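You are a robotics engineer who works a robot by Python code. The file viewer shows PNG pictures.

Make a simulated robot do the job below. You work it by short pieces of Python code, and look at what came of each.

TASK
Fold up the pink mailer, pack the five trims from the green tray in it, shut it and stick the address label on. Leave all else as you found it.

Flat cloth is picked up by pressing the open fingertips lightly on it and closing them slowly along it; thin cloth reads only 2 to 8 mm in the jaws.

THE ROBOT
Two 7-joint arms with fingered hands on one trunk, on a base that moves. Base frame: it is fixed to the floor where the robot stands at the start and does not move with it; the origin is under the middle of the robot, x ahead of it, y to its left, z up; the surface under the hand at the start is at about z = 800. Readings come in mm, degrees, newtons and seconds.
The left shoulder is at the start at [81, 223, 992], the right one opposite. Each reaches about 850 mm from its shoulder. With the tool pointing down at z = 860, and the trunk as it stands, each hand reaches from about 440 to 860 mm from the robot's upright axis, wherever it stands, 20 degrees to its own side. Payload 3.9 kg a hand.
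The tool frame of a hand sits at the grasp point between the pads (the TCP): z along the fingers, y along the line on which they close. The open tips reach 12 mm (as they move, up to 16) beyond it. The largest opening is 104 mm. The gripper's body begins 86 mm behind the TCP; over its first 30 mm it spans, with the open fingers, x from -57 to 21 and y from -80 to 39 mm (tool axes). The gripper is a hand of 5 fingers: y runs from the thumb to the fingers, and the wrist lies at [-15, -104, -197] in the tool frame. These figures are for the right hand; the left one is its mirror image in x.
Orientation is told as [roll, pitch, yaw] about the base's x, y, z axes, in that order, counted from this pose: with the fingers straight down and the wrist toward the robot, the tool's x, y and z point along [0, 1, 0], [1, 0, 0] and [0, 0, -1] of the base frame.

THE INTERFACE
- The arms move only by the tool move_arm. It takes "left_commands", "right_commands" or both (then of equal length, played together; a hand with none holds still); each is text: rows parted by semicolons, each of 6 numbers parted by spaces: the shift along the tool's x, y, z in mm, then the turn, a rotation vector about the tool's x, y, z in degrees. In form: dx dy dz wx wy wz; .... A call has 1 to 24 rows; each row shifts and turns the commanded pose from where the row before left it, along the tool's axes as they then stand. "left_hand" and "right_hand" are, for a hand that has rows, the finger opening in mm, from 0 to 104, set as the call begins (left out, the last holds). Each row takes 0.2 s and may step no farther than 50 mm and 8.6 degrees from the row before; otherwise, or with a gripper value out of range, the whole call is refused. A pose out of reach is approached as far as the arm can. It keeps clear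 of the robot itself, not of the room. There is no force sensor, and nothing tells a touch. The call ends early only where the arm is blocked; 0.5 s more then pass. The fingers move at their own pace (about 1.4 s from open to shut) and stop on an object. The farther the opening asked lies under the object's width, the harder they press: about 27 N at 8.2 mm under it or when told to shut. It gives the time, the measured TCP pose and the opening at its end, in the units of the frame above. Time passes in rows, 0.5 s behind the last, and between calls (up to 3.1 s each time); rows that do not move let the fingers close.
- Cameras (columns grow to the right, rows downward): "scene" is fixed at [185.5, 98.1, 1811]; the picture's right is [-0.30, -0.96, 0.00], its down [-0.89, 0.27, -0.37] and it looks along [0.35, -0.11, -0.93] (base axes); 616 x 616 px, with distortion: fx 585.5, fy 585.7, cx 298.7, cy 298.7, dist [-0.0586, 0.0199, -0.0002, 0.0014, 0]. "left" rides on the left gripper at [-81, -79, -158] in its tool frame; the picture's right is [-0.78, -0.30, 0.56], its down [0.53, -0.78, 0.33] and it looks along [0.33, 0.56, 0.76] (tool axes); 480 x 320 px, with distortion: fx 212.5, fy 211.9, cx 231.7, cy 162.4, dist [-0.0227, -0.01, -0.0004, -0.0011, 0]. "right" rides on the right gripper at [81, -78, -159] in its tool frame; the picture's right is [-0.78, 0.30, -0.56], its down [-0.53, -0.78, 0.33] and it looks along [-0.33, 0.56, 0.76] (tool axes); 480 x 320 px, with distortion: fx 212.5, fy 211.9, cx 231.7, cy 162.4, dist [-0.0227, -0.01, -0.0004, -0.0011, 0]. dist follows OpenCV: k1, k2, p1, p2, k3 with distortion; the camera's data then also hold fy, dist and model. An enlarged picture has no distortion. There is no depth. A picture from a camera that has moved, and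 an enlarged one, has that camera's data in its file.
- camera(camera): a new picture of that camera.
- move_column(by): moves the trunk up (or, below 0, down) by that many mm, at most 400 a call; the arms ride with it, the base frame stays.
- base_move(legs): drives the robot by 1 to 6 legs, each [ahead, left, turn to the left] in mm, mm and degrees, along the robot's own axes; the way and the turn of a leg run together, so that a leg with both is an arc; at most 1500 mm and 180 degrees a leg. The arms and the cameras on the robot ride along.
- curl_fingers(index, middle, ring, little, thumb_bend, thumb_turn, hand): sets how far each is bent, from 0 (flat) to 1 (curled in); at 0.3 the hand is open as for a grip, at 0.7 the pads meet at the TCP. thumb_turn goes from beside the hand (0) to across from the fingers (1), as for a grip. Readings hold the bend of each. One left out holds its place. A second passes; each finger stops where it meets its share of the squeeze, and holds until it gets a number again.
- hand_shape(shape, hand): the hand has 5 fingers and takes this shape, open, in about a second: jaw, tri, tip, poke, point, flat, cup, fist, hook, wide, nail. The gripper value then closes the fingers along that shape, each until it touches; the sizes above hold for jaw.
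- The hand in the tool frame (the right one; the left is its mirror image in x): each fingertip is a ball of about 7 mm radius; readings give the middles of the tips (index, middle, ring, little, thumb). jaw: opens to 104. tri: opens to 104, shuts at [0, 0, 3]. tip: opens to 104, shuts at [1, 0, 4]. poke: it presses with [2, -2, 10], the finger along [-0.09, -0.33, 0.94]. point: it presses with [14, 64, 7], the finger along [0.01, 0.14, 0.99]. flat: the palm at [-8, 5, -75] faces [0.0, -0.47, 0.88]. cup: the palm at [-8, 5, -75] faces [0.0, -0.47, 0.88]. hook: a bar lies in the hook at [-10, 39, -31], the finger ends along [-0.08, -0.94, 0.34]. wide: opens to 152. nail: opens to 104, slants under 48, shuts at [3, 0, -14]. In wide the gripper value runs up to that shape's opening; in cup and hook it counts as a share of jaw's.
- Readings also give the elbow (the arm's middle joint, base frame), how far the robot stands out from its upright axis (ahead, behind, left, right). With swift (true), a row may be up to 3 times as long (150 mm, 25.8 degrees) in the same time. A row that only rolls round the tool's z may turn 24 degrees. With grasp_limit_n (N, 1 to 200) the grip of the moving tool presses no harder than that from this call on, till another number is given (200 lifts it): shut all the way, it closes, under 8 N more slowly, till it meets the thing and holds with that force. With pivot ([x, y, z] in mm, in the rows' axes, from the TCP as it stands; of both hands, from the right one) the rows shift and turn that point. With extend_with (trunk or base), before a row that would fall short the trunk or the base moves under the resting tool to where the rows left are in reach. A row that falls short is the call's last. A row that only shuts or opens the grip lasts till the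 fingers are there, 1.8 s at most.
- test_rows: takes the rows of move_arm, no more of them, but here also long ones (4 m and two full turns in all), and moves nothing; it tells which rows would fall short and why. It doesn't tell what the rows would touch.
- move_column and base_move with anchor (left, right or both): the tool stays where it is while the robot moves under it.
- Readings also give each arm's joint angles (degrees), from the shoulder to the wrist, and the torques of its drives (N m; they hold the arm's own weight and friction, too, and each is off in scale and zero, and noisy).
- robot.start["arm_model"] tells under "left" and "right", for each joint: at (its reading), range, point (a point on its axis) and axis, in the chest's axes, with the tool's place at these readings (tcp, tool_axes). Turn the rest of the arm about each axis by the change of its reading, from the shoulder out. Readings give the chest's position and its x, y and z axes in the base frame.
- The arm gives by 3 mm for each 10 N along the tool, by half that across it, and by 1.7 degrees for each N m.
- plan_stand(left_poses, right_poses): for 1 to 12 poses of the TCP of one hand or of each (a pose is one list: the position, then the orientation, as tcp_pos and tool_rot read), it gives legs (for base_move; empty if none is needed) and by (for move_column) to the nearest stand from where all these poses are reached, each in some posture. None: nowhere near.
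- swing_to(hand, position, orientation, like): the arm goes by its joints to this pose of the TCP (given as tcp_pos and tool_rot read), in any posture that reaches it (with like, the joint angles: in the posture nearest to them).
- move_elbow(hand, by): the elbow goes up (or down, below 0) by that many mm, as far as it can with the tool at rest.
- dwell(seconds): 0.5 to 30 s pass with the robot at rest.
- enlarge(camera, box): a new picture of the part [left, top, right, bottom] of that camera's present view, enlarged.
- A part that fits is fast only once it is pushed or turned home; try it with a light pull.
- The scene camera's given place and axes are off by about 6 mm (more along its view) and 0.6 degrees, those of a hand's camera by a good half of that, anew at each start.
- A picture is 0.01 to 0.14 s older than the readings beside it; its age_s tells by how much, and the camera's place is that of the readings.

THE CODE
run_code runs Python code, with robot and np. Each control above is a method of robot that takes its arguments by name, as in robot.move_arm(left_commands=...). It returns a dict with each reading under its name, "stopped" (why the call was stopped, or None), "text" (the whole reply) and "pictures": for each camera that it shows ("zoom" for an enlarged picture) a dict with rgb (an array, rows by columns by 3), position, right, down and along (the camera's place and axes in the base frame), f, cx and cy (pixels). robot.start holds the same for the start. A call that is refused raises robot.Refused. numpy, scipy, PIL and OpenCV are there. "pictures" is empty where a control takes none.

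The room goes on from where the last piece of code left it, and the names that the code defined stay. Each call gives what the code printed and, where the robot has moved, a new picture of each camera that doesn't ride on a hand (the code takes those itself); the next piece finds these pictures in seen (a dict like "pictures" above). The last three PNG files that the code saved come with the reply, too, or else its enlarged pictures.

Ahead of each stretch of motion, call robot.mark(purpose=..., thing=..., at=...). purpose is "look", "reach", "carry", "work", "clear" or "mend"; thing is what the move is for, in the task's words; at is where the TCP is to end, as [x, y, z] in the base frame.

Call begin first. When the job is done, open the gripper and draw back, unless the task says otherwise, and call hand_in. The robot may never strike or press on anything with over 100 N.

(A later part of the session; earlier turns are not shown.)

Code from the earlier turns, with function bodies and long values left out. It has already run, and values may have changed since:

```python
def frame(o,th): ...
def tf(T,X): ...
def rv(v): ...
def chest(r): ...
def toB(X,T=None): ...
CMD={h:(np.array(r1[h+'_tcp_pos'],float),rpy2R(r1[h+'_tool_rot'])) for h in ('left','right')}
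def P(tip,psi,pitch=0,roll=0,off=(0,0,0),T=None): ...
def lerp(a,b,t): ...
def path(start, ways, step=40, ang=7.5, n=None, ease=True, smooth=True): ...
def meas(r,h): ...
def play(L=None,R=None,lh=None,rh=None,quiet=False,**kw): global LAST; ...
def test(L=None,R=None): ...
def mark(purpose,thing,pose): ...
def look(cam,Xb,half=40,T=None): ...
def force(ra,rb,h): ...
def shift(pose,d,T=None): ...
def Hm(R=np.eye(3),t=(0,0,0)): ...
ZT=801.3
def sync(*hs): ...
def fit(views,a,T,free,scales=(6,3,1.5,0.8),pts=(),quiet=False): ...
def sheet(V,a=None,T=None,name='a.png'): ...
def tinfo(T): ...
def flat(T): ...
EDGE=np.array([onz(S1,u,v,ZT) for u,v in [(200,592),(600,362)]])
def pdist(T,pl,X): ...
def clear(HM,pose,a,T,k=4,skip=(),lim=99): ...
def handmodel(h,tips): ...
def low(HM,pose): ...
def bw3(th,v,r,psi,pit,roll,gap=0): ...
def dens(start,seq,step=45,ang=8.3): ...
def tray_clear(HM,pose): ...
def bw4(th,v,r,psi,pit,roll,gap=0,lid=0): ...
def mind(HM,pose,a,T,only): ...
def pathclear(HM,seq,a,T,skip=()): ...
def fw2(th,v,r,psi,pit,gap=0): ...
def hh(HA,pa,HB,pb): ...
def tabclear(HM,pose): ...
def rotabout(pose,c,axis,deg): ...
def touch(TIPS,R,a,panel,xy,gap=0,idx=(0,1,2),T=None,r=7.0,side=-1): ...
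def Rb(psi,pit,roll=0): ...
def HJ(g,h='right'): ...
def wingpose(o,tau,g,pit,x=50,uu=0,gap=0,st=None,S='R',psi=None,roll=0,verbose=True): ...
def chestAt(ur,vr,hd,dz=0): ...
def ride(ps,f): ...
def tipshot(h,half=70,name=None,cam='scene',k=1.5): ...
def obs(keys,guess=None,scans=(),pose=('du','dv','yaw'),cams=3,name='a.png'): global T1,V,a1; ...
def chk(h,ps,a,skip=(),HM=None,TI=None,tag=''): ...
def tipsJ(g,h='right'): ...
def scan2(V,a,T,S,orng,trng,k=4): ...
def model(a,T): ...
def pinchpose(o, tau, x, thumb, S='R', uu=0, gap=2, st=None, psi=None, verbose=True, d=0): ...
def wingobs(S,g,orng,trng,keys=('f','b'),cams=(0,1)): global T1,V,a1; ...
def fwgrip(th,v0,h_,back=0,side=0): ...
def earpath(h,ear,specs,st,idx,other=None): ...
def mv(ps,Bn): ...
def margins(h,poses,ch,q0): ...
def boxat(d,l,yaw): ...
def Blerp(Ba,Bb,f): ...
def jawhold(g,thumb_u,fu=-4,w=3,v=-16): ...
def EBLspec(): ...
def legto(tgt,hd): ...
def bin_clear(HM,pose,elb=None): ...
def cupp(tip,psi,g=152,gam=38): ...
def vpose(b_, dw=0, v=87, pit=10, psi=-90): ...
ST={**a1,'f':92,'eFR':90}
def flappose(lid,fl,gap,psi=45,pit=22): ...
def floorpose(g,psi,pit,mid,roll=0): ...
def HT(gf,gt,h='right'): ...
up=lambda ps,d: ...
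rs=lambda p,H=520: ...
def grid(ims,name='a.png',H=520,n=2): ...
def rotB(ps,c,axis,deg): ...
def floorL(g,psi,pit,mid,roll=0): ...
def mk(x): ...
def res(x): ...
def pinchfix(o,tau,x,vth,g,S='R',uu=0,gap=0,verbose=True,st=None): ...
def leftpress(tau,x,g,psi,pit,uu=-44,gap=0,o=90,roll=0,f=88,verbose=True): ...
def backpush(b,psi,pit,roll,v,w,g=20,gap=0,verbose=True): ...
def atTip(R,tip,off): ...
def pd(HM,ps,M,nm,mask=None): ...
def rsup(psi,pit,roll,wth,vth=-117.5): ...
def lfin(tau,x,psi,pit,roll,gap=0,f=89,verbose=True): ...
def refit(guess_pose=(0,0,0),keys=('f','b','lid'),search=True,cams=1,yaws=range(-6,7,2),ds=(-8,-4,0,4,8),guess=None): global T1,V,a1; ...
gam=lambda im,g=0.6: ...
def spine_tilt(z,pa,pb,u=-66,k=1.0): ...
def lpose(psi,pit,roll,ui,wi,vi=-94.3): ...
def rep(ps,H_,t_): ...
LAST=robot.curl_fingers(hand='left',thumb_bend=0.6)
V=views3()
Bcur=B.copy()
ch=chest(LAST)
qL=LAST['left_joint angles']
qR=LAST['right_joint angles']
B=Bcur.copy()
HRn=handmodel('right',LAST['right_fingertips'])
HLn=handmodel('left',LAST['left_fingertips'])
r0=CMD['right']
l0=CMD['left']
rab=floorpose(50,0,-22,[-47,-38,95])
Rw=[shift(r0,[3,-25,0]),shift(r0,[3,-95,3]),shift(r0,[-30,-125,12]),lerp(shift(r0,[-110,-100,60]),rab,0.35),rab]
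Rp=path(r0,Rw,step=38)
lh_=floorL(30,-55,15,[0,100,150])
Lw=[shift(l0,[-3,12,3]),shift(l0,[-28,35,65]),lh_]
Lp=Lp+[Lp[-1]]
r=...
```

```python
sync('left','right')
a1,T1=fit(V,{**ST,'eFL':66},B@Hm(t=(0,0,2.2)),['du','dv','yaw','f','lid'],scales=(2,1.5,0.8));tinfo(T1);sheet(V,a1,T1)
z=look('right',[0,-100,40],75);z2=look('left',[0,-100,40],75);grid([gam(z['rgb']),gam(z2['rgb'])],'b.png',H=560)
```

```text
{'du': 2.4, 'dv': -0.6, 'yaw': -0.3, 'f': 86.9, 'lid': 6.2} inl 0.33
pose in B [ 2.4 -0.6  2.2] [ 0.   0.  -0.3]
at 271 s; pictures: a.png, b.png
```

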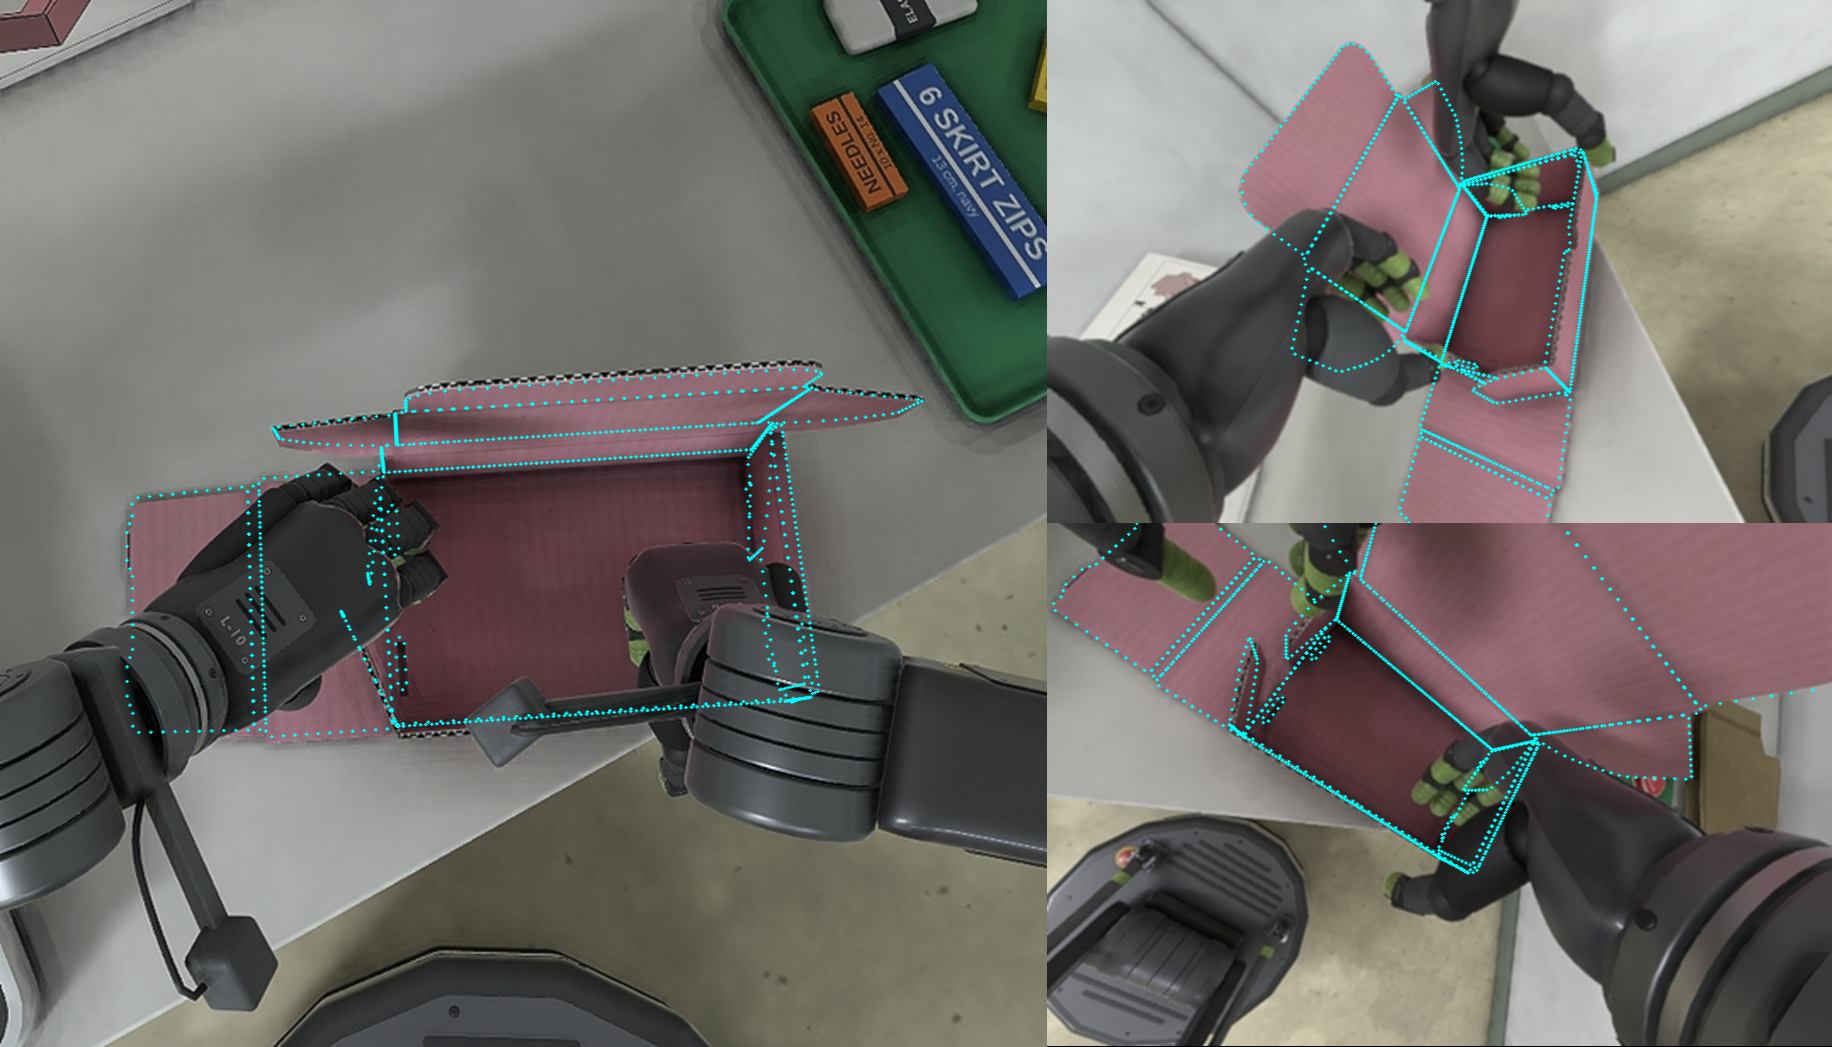

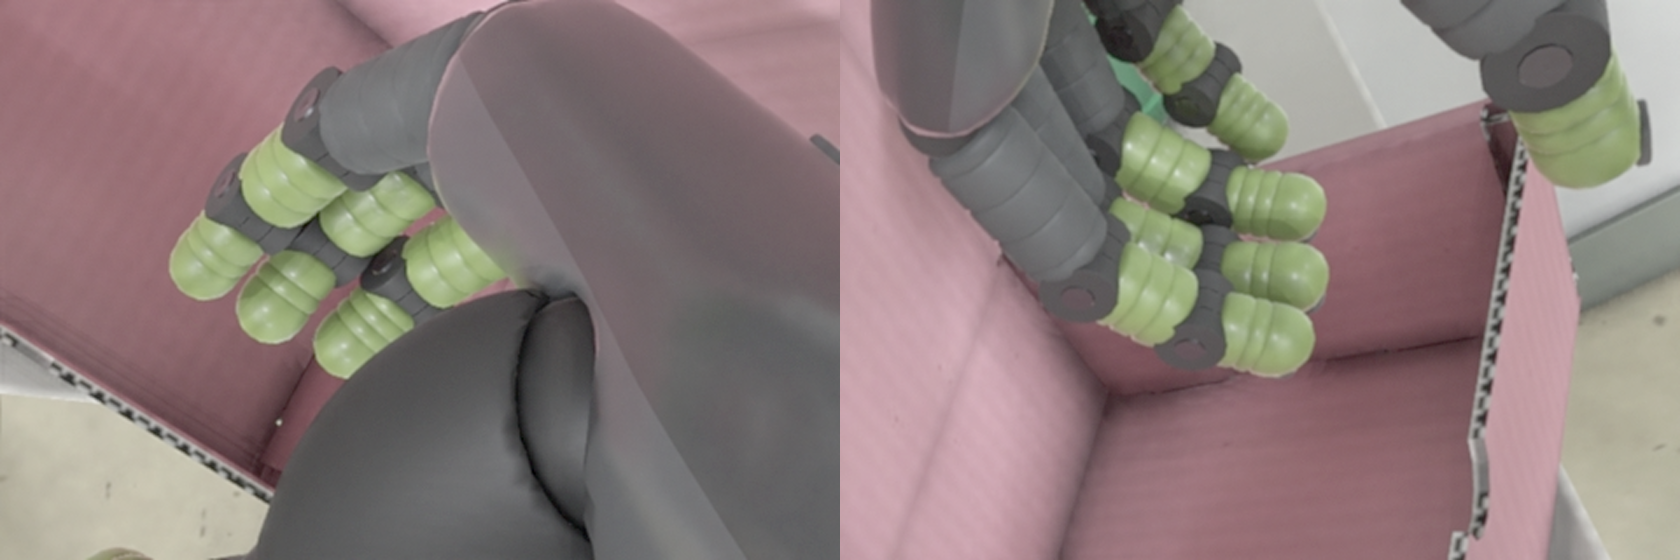

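```python
B=flat(B@Hm(rv([0,0,-0.2]),(1,-0.6,0)));Bcur=B.copy();ST.update(eFL=68)
ch=chest(LAST);qL=LAST['left_joint angles'];qR=LAST['right_joint angles']
B2=frame([362,-24,ZT],-14)
for pit in (-29,-20,-12,-5):
    ps=P([-70,-27,33],0,pit);ps2=P([-70,-27,33],0,pit,T=B2)
    ps3=rotabout(ps2,tf(B2,[0,-109,0]),B2[:3,0],13)
    print(pit,margins('right',[ps,ps2,ps3],ch,qR),[clear(HJ(g),ps,{**ST,'f':89},B,3) for g in (50,2)])
test(R=[P([-70,-27,33],0,-14),P([-70,-27,33],0,-14,T=B2)])
```

```text
-29 [33, 36, 44] [[(4.2, 'mid2', 'base', 'in', (-24, -37)), (4.2, 'mid3', 'base', 'in', (-24, -37)), (6.0, 'idx3', 'base', 'in', (-43, -20))], [(-4.8, 'th2', 'f', 'out', (67, 25)), (-2.9, 'idx3', 'f', 'in', (24, 20)), (-2.9, 'mid3', 'f', 'in', (24, 37))]]
-20 [34, 37, 47] [[(9.9, 'mid3', 'base', 'in', (-41, -38)), (10.3, 'idx3', 'base', 'in', (-41, -21)), (11.5, 'mid2', 'base', 'in', (-22, -37))], [(-1.8, 'idx3', 'f', 'in', (25, 20)), (-1.8, 'mid3', 'f', 'in', (25, 37)), (0.4, 'th2', 'f', 'out', (73, 24))]]
-12 [31, 38, 41] [[(14.0, 'mid3', 'base', 'in', (-39, -37)), (14.5, 'idx3', 'base', 'in', (-39, -20)), (17.7, 'ring3', 'base', 'in', (-37, -54))], [(-0.9, 'idx3', 'f', 'in', (26, 20)), (-0.9, 'mid3', 'f', 'in', (26, 37)), (0.9, 'ring3', 'f', 'in', (29, 54))]]
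-5 [27, 37, 36] [[(17.8, 'mid3', 'base', 'in', (-38, -37)), (18.3, 'idx3', 'base', 'in', (-38, -21)), (21.7, 'ring3', 'base', 'in', (-37, -54))], [(-0.3, 'idx3', 'f', 'in', (27, 20)), (-0.3, 'mid3', 'f', 'in', (27, 37)), (1.1, 'ring3', 'f', 'in', (31, 54))]]
every row is in reach
right fingertips at the last pose, as now bent (base frame): [[317.0, -35.0, 821.0], [314.0, -51.0, 821.0], [310.0, -68.0, 825.0], [311.0, -83.0, 836.0], [254.0, -25.0, 838.0]]
at 271 s; pictures: scene
```

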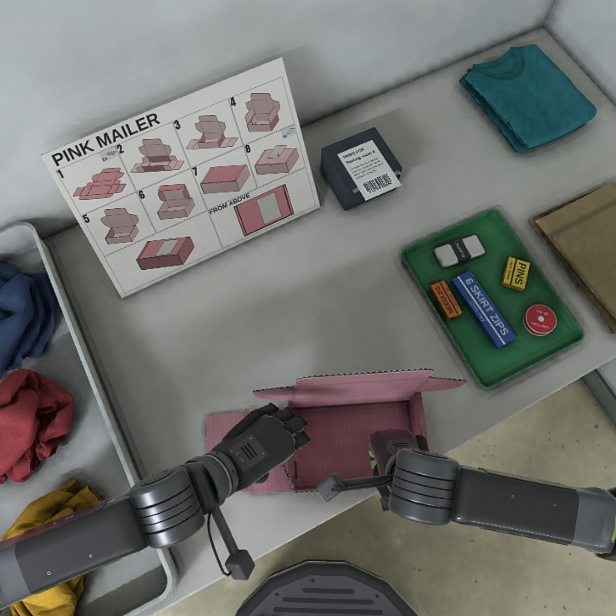

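```python
hold=P([-69.5,-27,35],0,-15)
Rp=path(CMD['right'],[hold],step=28)
print([(hh(HJ(31,'left'),CMD['left'],HJ(40),b),clear(HJ(36),b,ST,B,1)[0][:3]) for b in Rp])
mark('reach','front wall of the pink mailer',hold)
r=play(R=Rp,rh=36,quiet=True)
rfree=r
r=play(R=[hold],rh=0,grasp_limit_n=200)
print(force(rfree,r,'right'),r['right_fingertips'])
refit(keys=('lid',),guess={'f':89},yaws=range(-4,5,2),ds=(-4,0,4))
```

```text
[((66.6, 'palm', 'cam'), (21.4, 'mid3', 'f')), ((58.4, 'palm', 'cam'), (16.1, 'th3', 'f')), ((57.4, 'palm', 'cam'), (14.6, 'th3', 'f')), ((59.2, 'palm', 'cam'), (12.1, 'th2', 'f'))]
t 274.0 stopped None
  right tcpB [-72.1 -25.3  32. ] err [-2.6  1.7 -3. ] [-0.2 -0.2  0.3] gap 0.0 idx [-69.4 -19.5  26.6] mid [-69.3 -35.5  27.8] thb [-80.9 -24.5  31.7] 
    q [69.3, 29.6, -90.0, 110.9, 46.0, -82.0, 78.9] tq [14.75, 0.66, 6.12, 2.66, -0.3, -0.06, 0.01]
[1.1 0.9 0.8] [[5.8, 4.0, 4.5], [-10.2, 3.7, 3.4], [-28.0, 1.7, 0.6], [-42.3, 1.9, -12.0], [0.9, -8.4, 2.5]]
{'du': -2.1, 'dv': 0.8, 'yaw': -1.0, 'lid': 4.0} inl 0.55
pose in B [-6.1 -3.1  2.2] [ 0.  0. -3.]
at 274 s; pictures: scene, a.png
```

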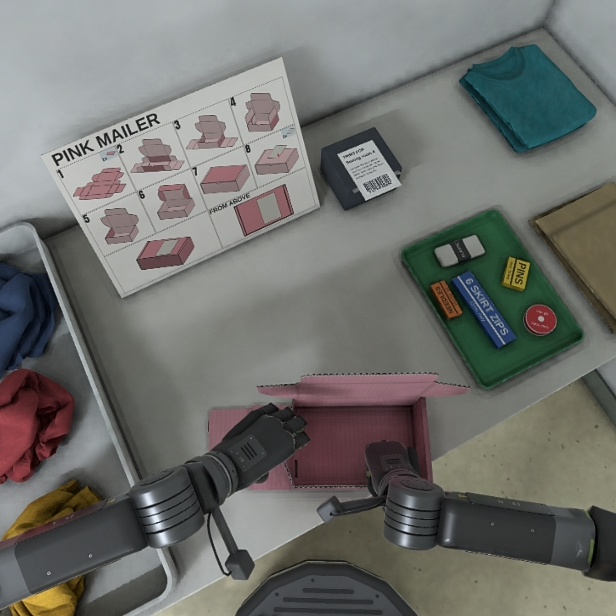

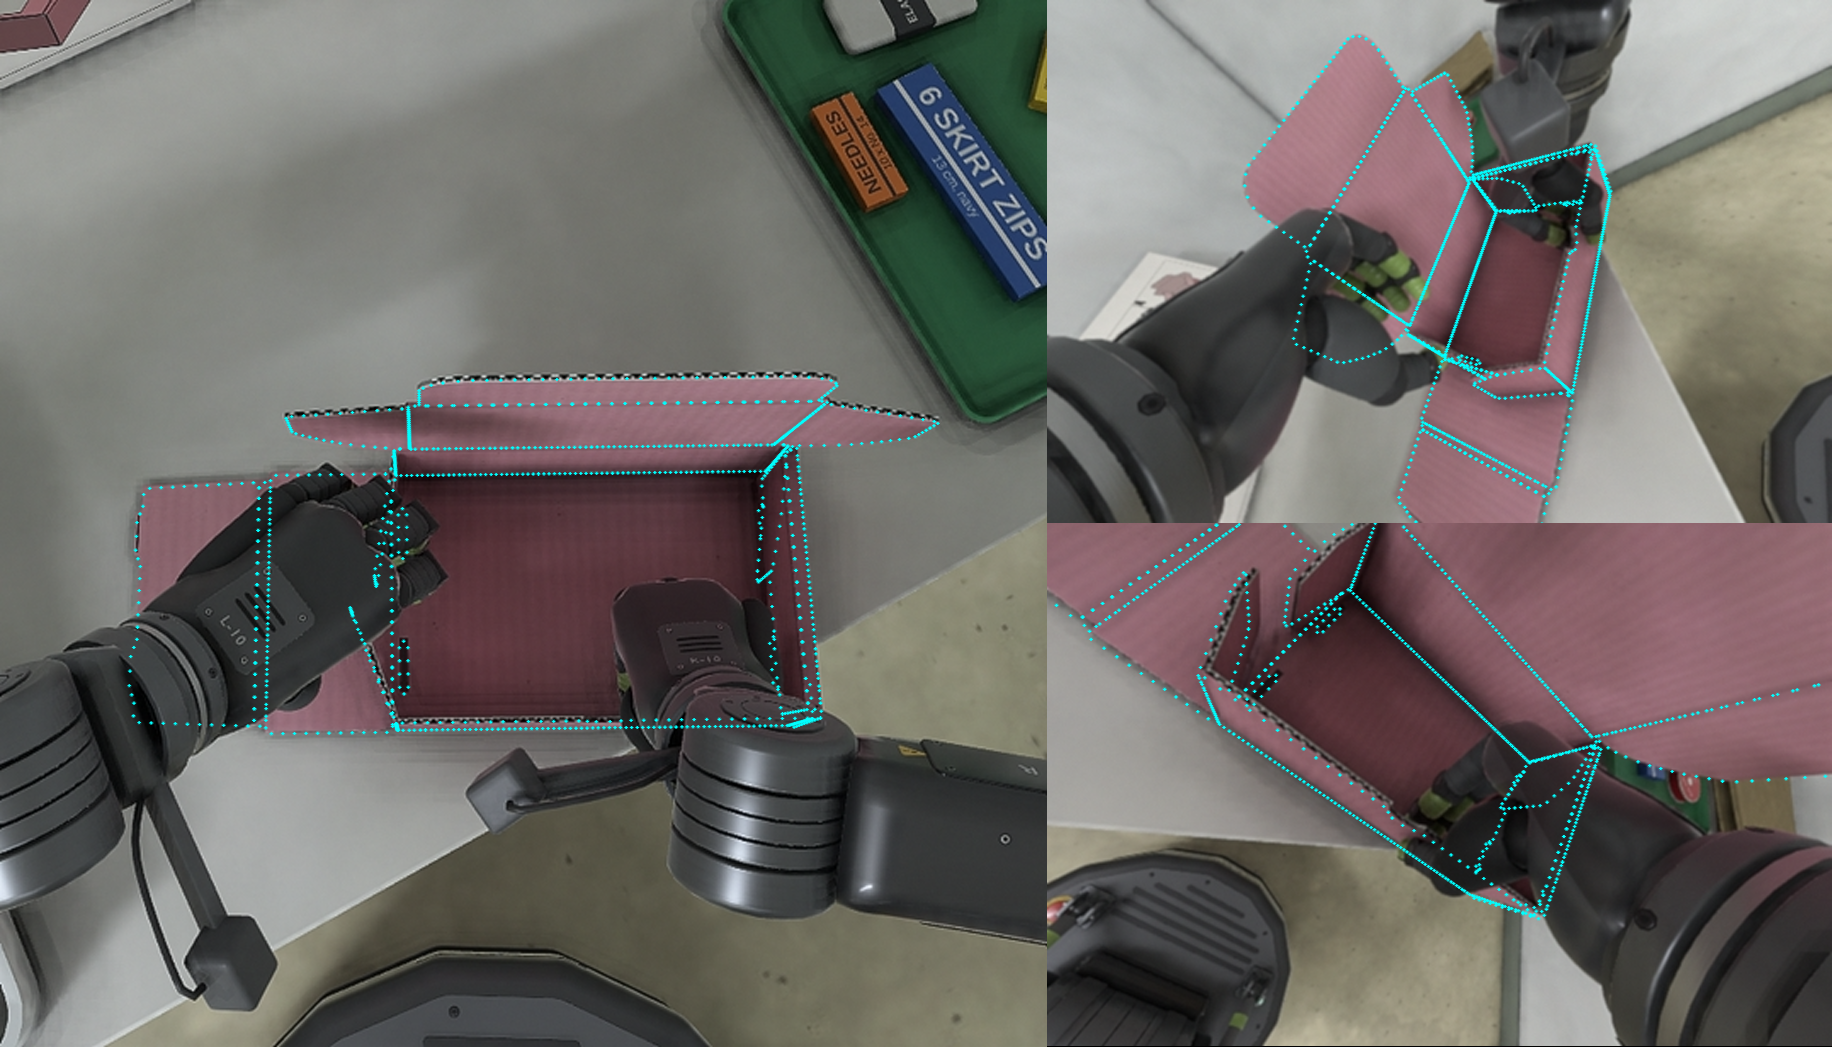

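```python
B=flat(T1);ST.update(f=90)
B2=frame([362,-24,ZT],-14);D=B2@np.linalg.inv(B)
def mv(D,ps): return (D[:3,:3]@ps[0]+D[:3,3],D[:3,:3]@ps[1])
hold2=mv(D,CMD['right']);Bold=B.copy();B=B2.copy()
HLm=handmodel('right',LAST['right_fingertips']);pl=hold2
def lidpose(lid,b,x,vv,psi=-45,pit=15,g=30,gap=0):
    a={**ST,'lid':lid,'b':b};Tp=model(a,B)['lid'][0];R=Rb(psi,pit);H_=HJ(g,'left');n=Tp[:3,2]
    ps=(tf(Tp,[x,vv,0])-R@tipsJ(g,'left')[2],R);X=H_[0]@R.T+ps[0];d=(X-Tp[:3,3])@n-H_[1]-0.9
    ps=(ps[0]-n*(d.min()-gap),R);print(lid,toB(ps[0]),H_[2][d.argmin()],clear(H_,ps,a,B,4),hh(H_,ps,HLm,pl));return ps
l1=lidpose(4,90,85,55,gap=12);l2=lidpose(-12,87,85,55);l3=lidpose(-26,86,85,55);l4=lidpose(-38,86,85,55)
Rp=path(CMD['right'],[lerp(CMD['right'],shift(hold2,[0,0,3]),0.5),hold2],step=20,n=5);Lp=path(CMD['left'],[l1],n=5)
for t,(a,b) in enumerate(zip(Lp,Rp)):
    Tb=Hm(b[1]@hold2[1].T,b[0]-b[1]@hold2[1].T@hold2[0])@B2
    print(clear(HJ(30,'left'),a,ST,Tb,1),hh(HJ(30,'left'),a,HLm,b))
print(margins('left',Lp+[l2,l4],chest(LAST),LAST['left_joint angles']))
```

```text
4 [ -8.3  51.4 145.6] lit1 [(12.0, 'lit1', 'lid', 'in', (131, 64)), (12.0, 'lit2', 'lid', 'in', (131, 64)), (12.1, 'lit1', 'tuck', 'in', (-1, 64)), (12.1, 'lit2', 'tuck', 'in', (-1, 64))] (27.3, 'thenar', 'cam')
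-12 [ 45.6  51.4 149.1] lit2 [(0.0, 'lit2', 'lid', 'in', (115, 62)), (0.0, 'lit3', 'lid', 'in', (115, 62)), (0.5, 'ring2', 'lid', 'in', (99, 45)), (0.5, 'ring3', 'lid', 'in', (99, 45))] (32.2, 'cam', 'cam')
-26 [ 72.5  51.4 141.9] ring2 [(0.0, 'ring2', 'lid', 'in', (100, 45)), (0.0, 'ring3', 'lid', 'in', (100, 45)), (2.3, 'lit3', 'lid', 'in', (101, 67)), (3.7, 'lit2', 'lid', 'in', (115, 62))] (31.3, 'cam', 'cam')
-38 [ 90.1  51.4 131.3] ring3 [(0.0, 'ring3', 'lid', 'in', (85, 55)), (0.4, 'ring2', 'lid', 'in', (100, 45)), (2.9, 'lit3', 'lid', 'in', (100, 67)), (4.1, 'mid2', 'lid', 'in', (89, 32))] (32.0, 'cam', 'cam')
[(24.3, 'lit2', 'flL', 'in', (16, -121))] (55.5, 'palm', 'cam')
[(20.1, 'lit1', 'lid', 'in', (132, 99))] (48.6, 'palm', 'cam')
[(16.4, 'lit1', 'lid', 'in', (131, 85))] (38.2, 'thenar', 'cam')
[(13.2, 'lit1', 'lid', 'in', (131, 70))] (29.8, 'thenar', 'cam')
[(12.0, 'lit1', 'lid', 'in', (131, 64))] (27.3, 'thenar', 'cam')
[24, 27, 31, 34, 36, 49, 56]
at 274 s; pictures: none, as the robot has not moved
```

```python
l1=lidpose(4,90,68,66,gap=12);l2=lidpose(-12,87,68,66);l3=lidpose(-26,86,68,66);l4=lidpose(-38,86,68,66)
Lp=path(CMD['left'],[l1],n=5)
mark('carry','pink mailer, further onto the table',hold2)
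r=play(Lp,Rp,quiet=True);r0_=r
hold3=shift(hold2,[0,0,-1.5])
mark('work','lid of the pink mailer',l4)
r=play(path(l1,[l2,l3,l4],step=22),[hold3])
print(force(r0_,r,'left'),force(r0_,r,'right'))
refit(keys=('lid','b'),guess={'lid':-38,'b':86},yaws=range(-6,7,2),ds=(-6,-3,0,3,6))
```

```text
4 [ -7.1  62.4 128.6] lit1 [(12.0, 'lit1', 'lid', 'in', (114, 75)), (12.0, 'lit2', 'lid', 'in', (114, 75)), (12.4, 'lit3', 'lid', 'in', (94, 73)), (14.2, 'ring1', 'lid', 'in', (105, 54))] (34.2, 'palm', 'cam')
-12 [ 41.2  62.4 132.7] lit2 [(-0.0, 'lit2', 'lid', 'in', (98, 73)), (-0.0, 'lit3', 'lid', 'in', (98, 73)), (0.5, 'ring2', 'lid', 'in', (82, 56)), (0.5, 'ring3', 'lid', 'in', (82, 56))] (22.3, 'cam', 'cam')
-26 [ 64.   62.4 127.1] ring2 [(-0.0, 'ring2', 'lid', 'in', (83, 56)), (-0.0, 'ring3', 'lid', 'in', (83, 56)), (2.3, 'lit3', 'lid', 'in', (84, 78)), (3.7, 'lit2', 'lid', 'in', (98, 73))] (21.0, 'cam', 'cam')
-38 [ 78.8  62.4 118.7] ring3 [(-0.0, 'ring3', 'lid', 'in', (67, 66)), (0.4, 'ring2', 'lid', 'in', (83, 56)), (2.9, 'lit3', 'lid', 'in', (83, 78)), (4.1, 'mid2', 'lid', 'in', (72, 43))] (21.6, 'cam', 'cam')
t 277.6 stopped None
  left tcpB [ 79.4  60.7 118.8] err [ 0.6 -1.7  0.1] [-0.3 -0.2 -0.4] gap 31.4 idx [ 90.1  41.3 121.7] mid [102.3  52.1 120.8] thb [ 63.9  75.4 109.8] 
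    q [75.8, 36.1, -84.8, 85.6, 65.3, -33.5, 15.4] tq [17.68, 2.6, 8.05, -1.27, -0.58, 0.79, -0.08]
  right tcpB [-64.2 -27.1  32.8] err [-2.1  0.  -0.7] [ 0.  -0.4 -0.3] gap 0.0 idx [-62.3 -21.8  28.2] mid [-61.2 -36.3  28.1] thb [-73.  -26.7  32.5] 
    q [71.6, 22.4, -88.7, 94.8, 50.1, -76.5, 69.3] tq [14.78, -0.06, 4.7, 2.01, 0.21, -0.52, -0.12]
[-4.  -0.3 -0.7] [2.1 0.9 3.3]
{'du': -1.3, 'dv': 1.2, 'yaw': -0.3, 'lid': -25.8, 'b': 82.5} inl 0.46
pose in B [ 1.8 -4.7  2.2] [ 0.   0.  -4.3]
at 278 s; pictures: scene, a.png
```

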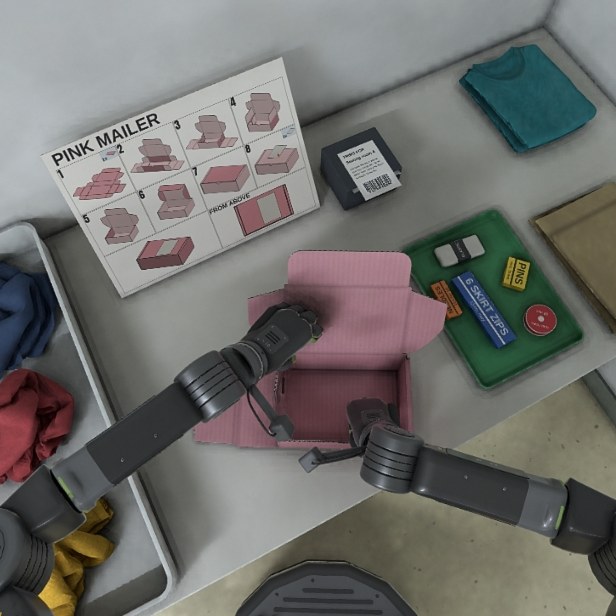

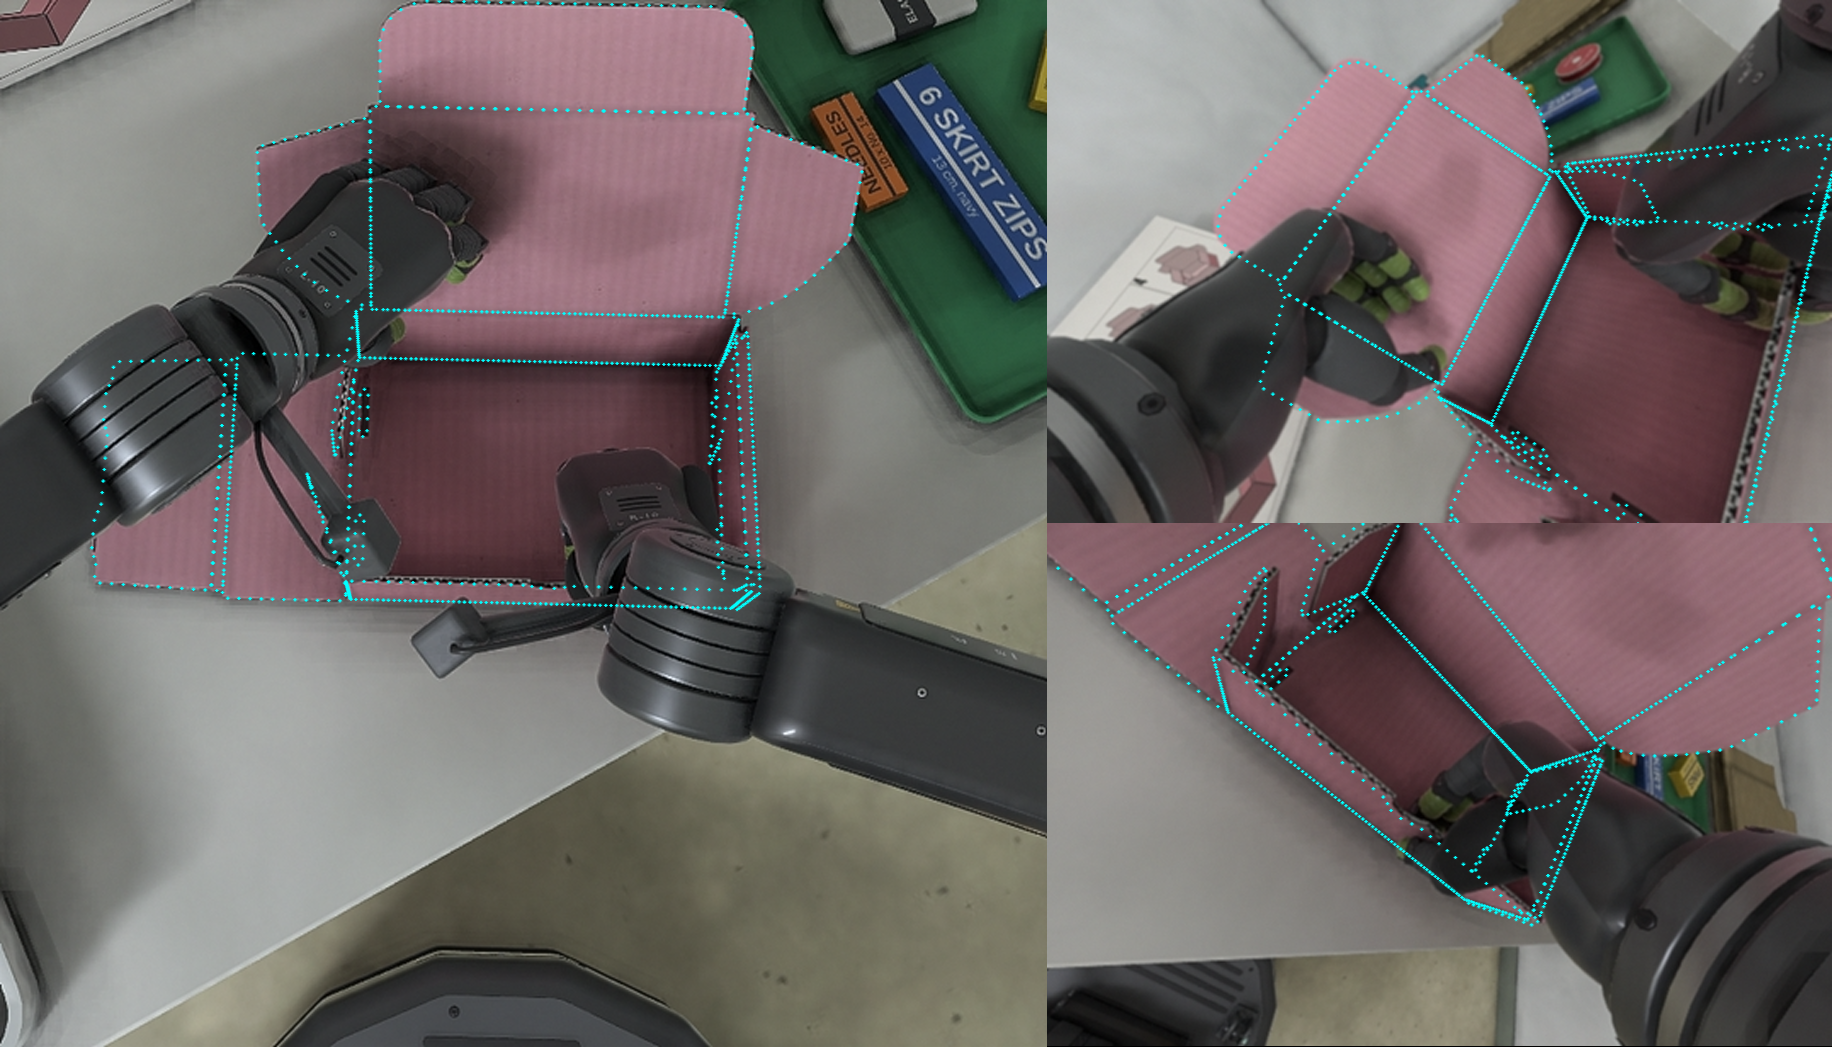

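```python
B=flat(T1);ST.update(lid=-10,b=86,f=91)
pl=meas(LAST,'right')
def earang(H_,ps,nm,st,lo=60):
    for e in np.arange(lo,150,1.0):
        M=model({**st,nm:e},B);X=H_[0]@ps[1].T+ps[0];d,Xl=pdist(*M[nm],X);d=d-H_[1]-0.9
        near=d<15
        if d.min()>0 and (not near.any() or (Xl[d.argmin(),2]<0)): i=d.argmin();return e,H_[2][i],Xl[i,:2].round().tolist()
for g,pit,w in ((30,20,40),(30,35,40),(20,42,38),(45,25,42)):
    print(g,pit)
    for v in (135,110,98,88,80):
        ps=floorL(g,-90,pit,[2,v,w]);H_=HJ(g,'left')
        print('  ',v,earang(H_,ps,'eFL',ST),earang(H_,ps,'eBL',ST),mind(H_,ps,ST,B,['oL','sL','iL','base']),mind(H_,ps,ST,B,['lid','flL','b','f']),hh(H_,ps,HLm,pl),bin_clear(H_,ps))
```

```text
30 20
   135 (np.float64(81.0), 'mid2', [71.0, 52.0]) (np.float64(81.0), 'mid2', [72.0, -46.0]) (16.9, 'th3', 'sL') (36.8, 'lit2', 'flL') (115.0, 'mid1', 'idx1') 63.4
   110 (np.float64(60.0), 'th3', [75.0, 26.0]) (np.float64(106.0), 'ring2', [55.0, -53.0]) (16.9, 'th3', 'oL') (32.4, 'lit2', 'b') (90.5, 'mid1', 'idx1') 75.5
   98 (np.float64(65.0), 'th3', [69.0, 26.0]) (np.float64(118.0), 'ring2', [57.0, -53.0]) (16.9, 'th3', 'oL') (32.2, 'lit3', 'b') (78.8, 'mid1', 'idx1') 82.6
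   88 (np.float64(74.0), 'th3', [64.0, 26.0]) (np.float64(60.0), 'th3', [85.0, -24.0]) (16.9, 'th3', 'oL') (32.2, 'lit3', 'b') (69.1, 'mid1', 'idx1') 88.8
   80 (np.float64(82.0), 'th3', [61.0, 26.0]) (np.float64(60.0), 'th3', [87.0, -32.0]) (16.9, 'th3', 'oL') (32.2, 'lit3', 'b') (61.4, 'mid1', 'idx1') 94.1
30 35
   135 (np.float64(72.0), 'idx2', [58.0, 58.0]) (np.float64(76.0), 'ring2', [59.0, -55.0]) (6.3, 'th3', 'oL') (40.1, 'lit2', 'flL') (124.6, 'mid2', 'idx1') 11.5
   110 (np.float64(60.0), 'th3', [73.0, 15.0]) (np.float64(101.0), 'ring2', [54.0, -55.0]) (6.3, 'th3', 'oL') (33.8, 'lit2', 'b') (100.2, 'mid2', 'idx1') 26.3
   98 (np.float64(70.0), 'th3', [67.0, 15.0]) (np.float64(113.0), 'ring2', [56.0, -55.0]) (6.3, 'th3', 'oL') (32.1, 'lit3', 'b') (88.6, 'mid2', 'idx1') 34.9
   88 (np.float64(79.0), 'th3', [63.0, 15.0]) (np.float64(60.0), 'th3', [85.0, -14.0]) (6.3, 'th3', 'oL') (32.0, 'lit3', 'b') (79.0, 'mid2', 'idx1') 42.6
   80 (np.float64(86.0), 'th3', [60.0, 15.0]) (np.float64(82.0), 'th3', [80.0, -9.0]) (6.3, 'th3', 'oL') (32.0, 'palm', 'flL') (71.3, 'mid2', 'idx1') 49.0
20 42
   135 (np.float64(71.0), 'idx2', [58.0, 56.0]) (np.float64(75.0), 'ring2', [59.0, -53.0]) (6.6, 'th3', 'oL') (41.6, 'lit2', 'flL') (126.1, 'mid2', 'idx1') -10.0
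   110 (np.float64(69.0), 'th3', [67.0, 16.0]) (np.float64(100.0), 'ring2', [54.0, -53.0]) (6.6, 'th3', 'oL') (34.2, 'lit2', 'b') (101.9, 'mid2', 'idx1') 10.2
   98 (np.float64(80.0), 'th3', [62.0, 16.0]) (np.float64(112.0), 'ring2', [56.0, -53.0]) (6.6, 'th3', 'oL') (32.0, 'lit3', 'b') (90.4, 'mid2', 'idx1') 20.4
   88 (np.float64(89.0), 'th3', [60.0, 16.0]) (np.float64(121.0), 'ring2', [59.0, -53.0]) (6.6, 'th3', 'oL') (31.5, 'palm', 'flL') (80.9, 'mid2', 'idx1') 29.0
   80 (np.float64(97.0), 'th3', [59.0, 16.0]) (np.float64(80.0), 'th3', [81.0, -13.0]) (6.6, 'th3', 'base') (31.0, 'palm', 'flL') (73.4, 'mid2', 'idx1') 35.9
45 25
   135 (np.float64(73.0), 'idx2', [57.0, 59.0]) (np.float64(77.0), 'ring2', [58.0, -57.0]) (9.0, 'th3', 'iL') (38.7, 'lit2', 'flL') (122.5, 'mid2', 'idx1') 43.0
   110 (np.float64(60.0), 'idx3', [49.0, 42.0]) (np.float64(103.0), 'ring2', [54.0, -57.0]) (9.0, 'th3', 'oL') (33.5, 'lit2', 'b') (98.0, 'mid2', 'idx1') 54.0
   98 (np.float64(60.0), 'th3', [76.0, 18.0]) (np.float64(114.0), 'ring2', [57.0, -57.0]) (9.0, 'th3', 'oL') (32.2, 'lit3', 'b') (86.2, 'mid2', 'idx1') 60.9
   88 (np.float64(62.0), 'th3', [70.0, 18.0]) (np.float64(60.0), 'th3', [87.0, -11.0]) (9.0, 'th3', 'oL') (32.2, 'lit3', 'b') (76.5, 'mid2', 'idx1') 67.2
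   80 (np.float64(71.0), 'th3', [66.0, 18.0]) (np.float64(60.0), 'th3', [86.0, -16.0]) (9.0, 'th3', 'oL') (32.2, 'lit3', 'b') (68.8, 'mid2', 'idx1') 72.5
at 278 s; pictures: none, as the robot has not moved
```

```python
def ep(v,w=36,u=0): return floorL(30,-90,27,[u,v,w])
w1=floorL(30,-60,18,[45,105,125]);w2=floorL(30,-85,25,[5,160,85])
Lp=path(CMD['left'],[w1,w2,ep(158,40),ep(140)],step=38)
st1={**ST,'lid':-5,'b':88}
print([(clear(HJ(30,'left'),a,st1,B,1)[0][:3],hh(HJ(30,'left'),a,HLm,pl)[0],bin_clear(HJ(30,'left'),a)) for a in Lp])
print(margins('left',Lp+[ep(95)],chest(LAST),LAST['left_joint angles']))
```

```text
[((-10.2, 'mid1', 'lid'), 35.6, 199.3), ((-9.6, 'lit1', 'flL'), 63.9, 181.6), ((-3.5, 'lit2', 'flL'), 96.6, 166.4), ((7.0, 'lit2', 'flL'), 112.5, 144.8), ((15.5, 'lit2', 'flL'), 121.4, 121.8), ((24.6, 'lit2', 'flL'), 132.6, 100.5), ((30.1, 'idx3', 'eFL'), 142.7, 73.6), ((5.8, 'mid2', 'eFL'), 136.9, 36.0), ((-1.3, 'idx2', 'eFL'), 124.7, 33.8)]
[58, 57, 57, 54, 49, 47, 41, 35, 36, 39]
at 278 s; pictures: none, as the robot has not moved
```

```python
w1=floorL(30,-62,18,[22,88,122]);w2=floorL(30,-86,25,[0,160,85])
Lp=path(CMD['left'],[w1,w2,ep(158,40),ep(135),ep(102)],step=36)
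print([(clear(HJ(30,'left'),a,st1,B,1)[0][:3],hh(HJ(30,'left'),a,HLm,pl)[0]) for a in Lp])
mark('work','left ears of the pink mailer',Lp[-1])
r=play(Lp)
print(force(r0_,r,'right'))
refit(keys=('lid','b'),guess={'lid':-10,'b':86,'eFL':108,'eBL':108},yaws=range(-4,7,2),ds=(-6,-3,0,3,6))
z=look('right',[0,100,40],85);z2=look('left',[0,100,40],85);grid([gam(z['rgb']),gam(z2['rgb'])],'b.png',H=560)
```

```text
[((-12.0, 'palm', 'flL'), 31.3), ((-8.6, 'lit2', 'lid'), 53.7), ((13.1, 'lit2', 'flL'), 82.2), ((24.7, 'lit2', 'flL'), 91.8), ((28.8, 'lit2', 'flL'), 108.4), ((33.3, 'idx3', 'eFL'), 124.9), ((29.5, 'idx3', 'eFL'), 141.8), ((4.2, 'mid2', 'eFL'), 134.1), ((-6.3, 'ring3', 'eBL'), 101.0), ((-4.0, 'lit3', 'eBL'), 87.3)]
t 280.1 stopped None
  left tcpB [ -8.4 124.5  30. ] err [2.6 1.1 0.4] [-0.4 -0.2 -0.1] gap 31.3 idx [-14.4 104.2  37.3] mid [  1.9 103.1  36.7] thb [ -9.  143.4  16.7] 
    q [56.4, 34.5, -65.4, 58.2, 131.1, -66.4, -93.4] tq [16.09, 2.73, 6.13, 1.66, 1.01, -0.15, -0.09]
[-0.7 -1.4  0.1]
{'du': 0.4, 'dv': -1.1, 'yaw': 0.3, 'lid': -12.4, 'b': 87.1} inl 0.49
pose in B [ 3.4 -1.1  2.2] [0.  0.  0.3]
at 280 s; pictures: scene, a.png, b.png
```

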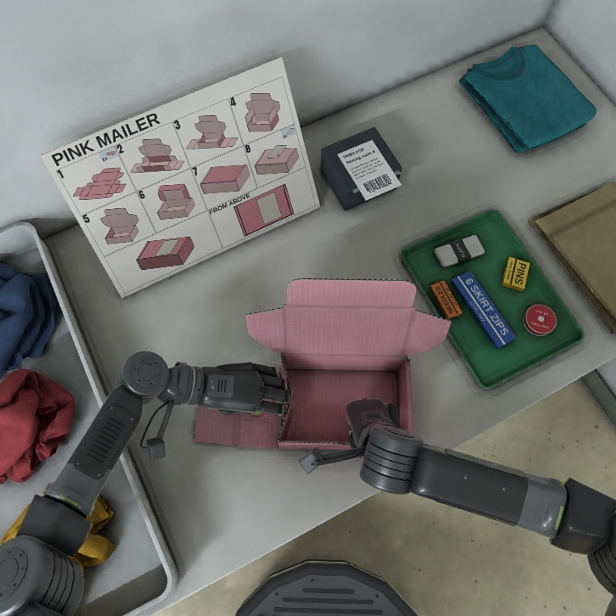

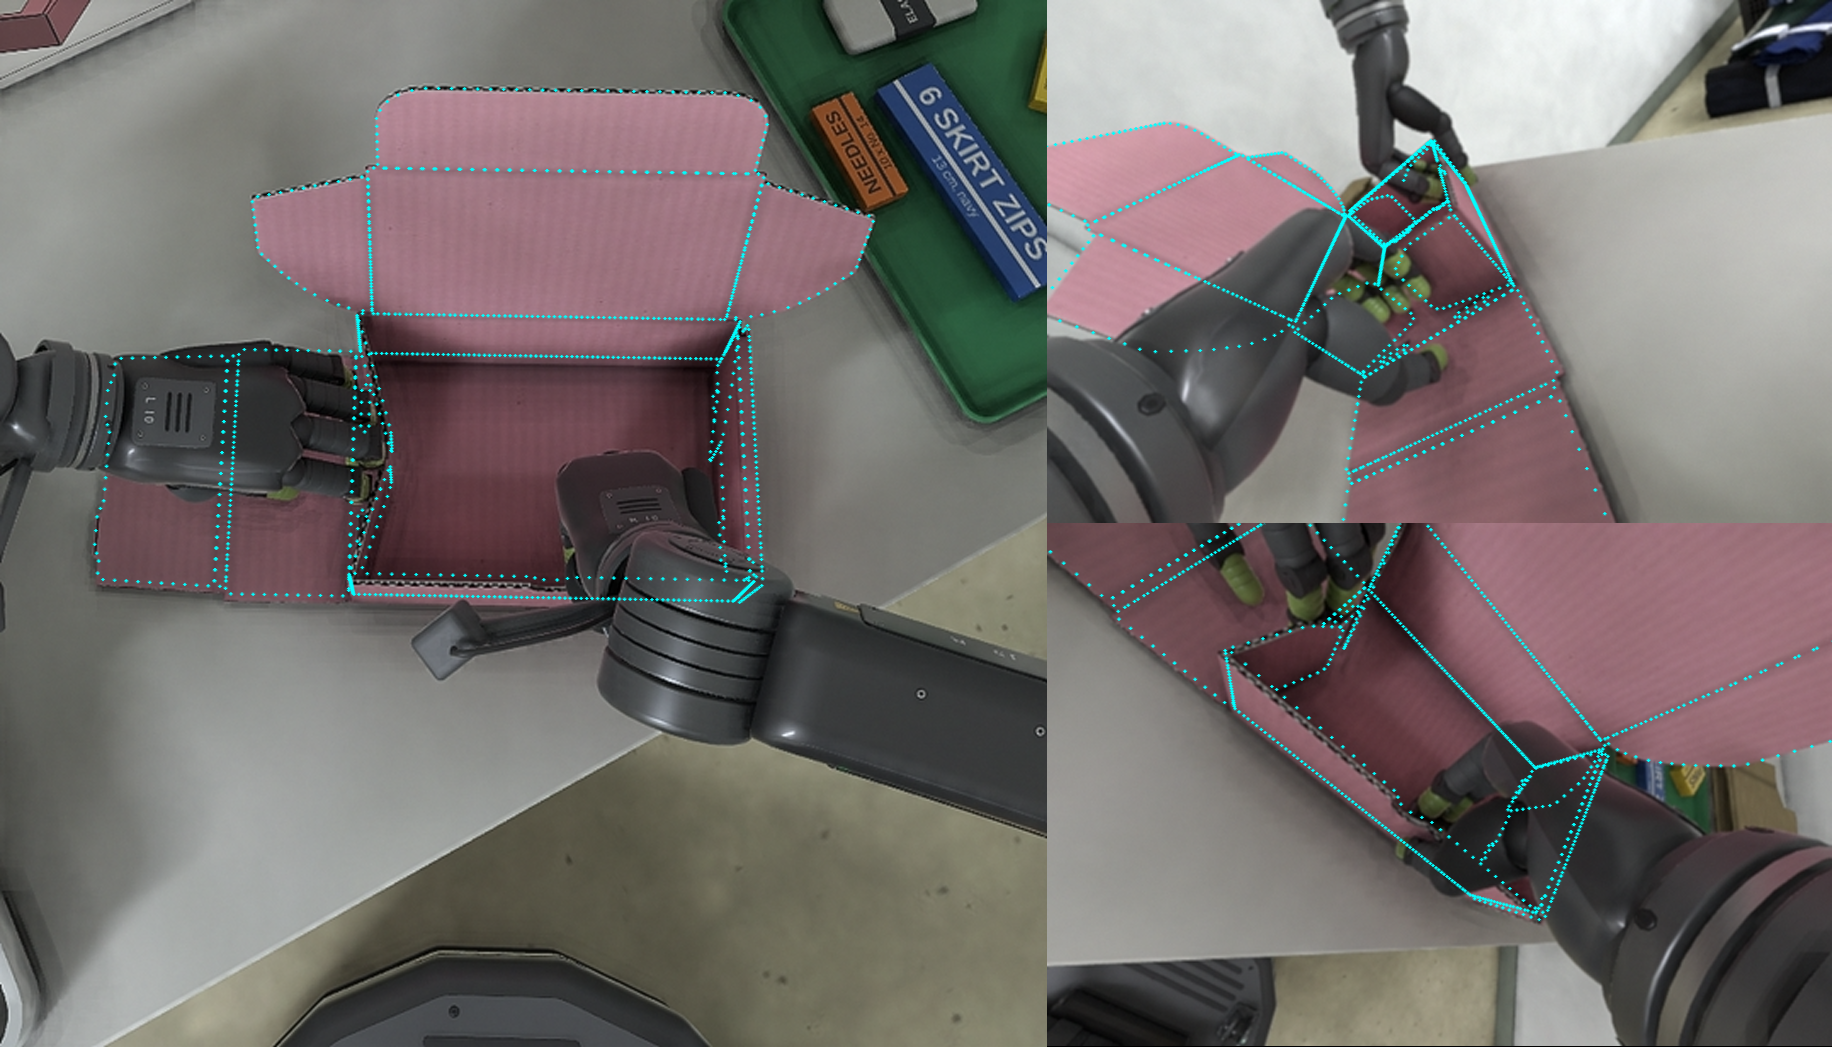

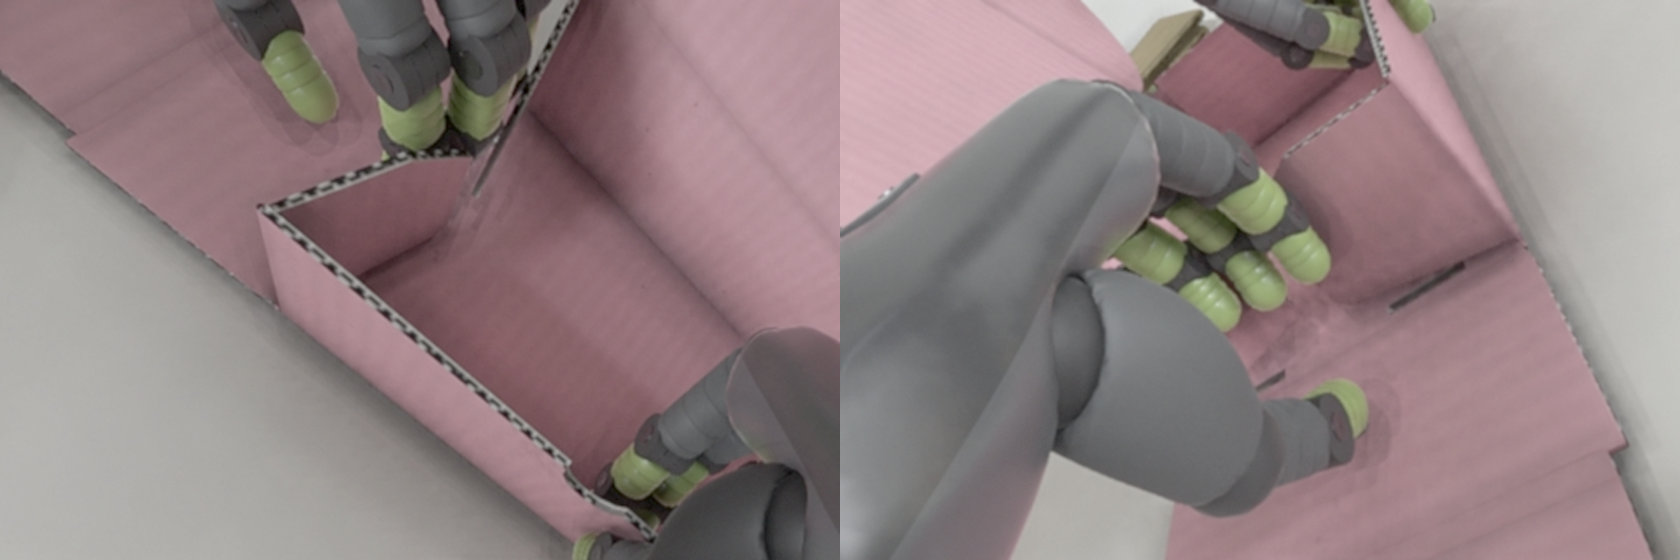

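```python
Lp=path(CMD['left'],[ep(89,34,-2)],step=8,n=2)
mark('work','left ears of the pink mailer',Lp[-1])
r=play(Lp)
B=flat(B@Hm(t=(1.5,-0.8,0)));ST.update(lid=-12,b=87,f=90)
obs(['eFL','eBL'],guess={'eFL':119,'eBL':119},scans=[('eFL',range(104,132,2)),('eBL',range(104,132,2))])
z=look('right',[0,100,40],85);z2=look('left',[0,100,40],85);grid([gam(z['rgb']),gam(z2['rgb'])],'b.png',H=560)
```

```text
t 281.1 stopped None
  left tcpB [-10.4 109.4  25.4] err [ 2.6 -1.  -2.2] [-0.4 -0.3 -0. ] gap 31.3 idx [-16.5  89.1  32.7] mid [-0.2 88.  32.1] thb [-11.  128.3  12.1] 
    q [55.9, 33.4, -65.4, 58.8, 130.3, -64.9, -92.7] tq [16.41, 2.61, 6.24, 1.55, 1.13, -0.17, -0.09]
eFL [(231, 120), (230, 122), (227, 124)]
eBL [(233, 122), (233, 120), (231, 118)]
{'du': 1.7, 'dv': -0.5, 'yaw': 0.4, 'eFL': 122.9, 'eBL': 120.6} inl 0.32
at 281 s; pictures: scene, a.png, b.png
```

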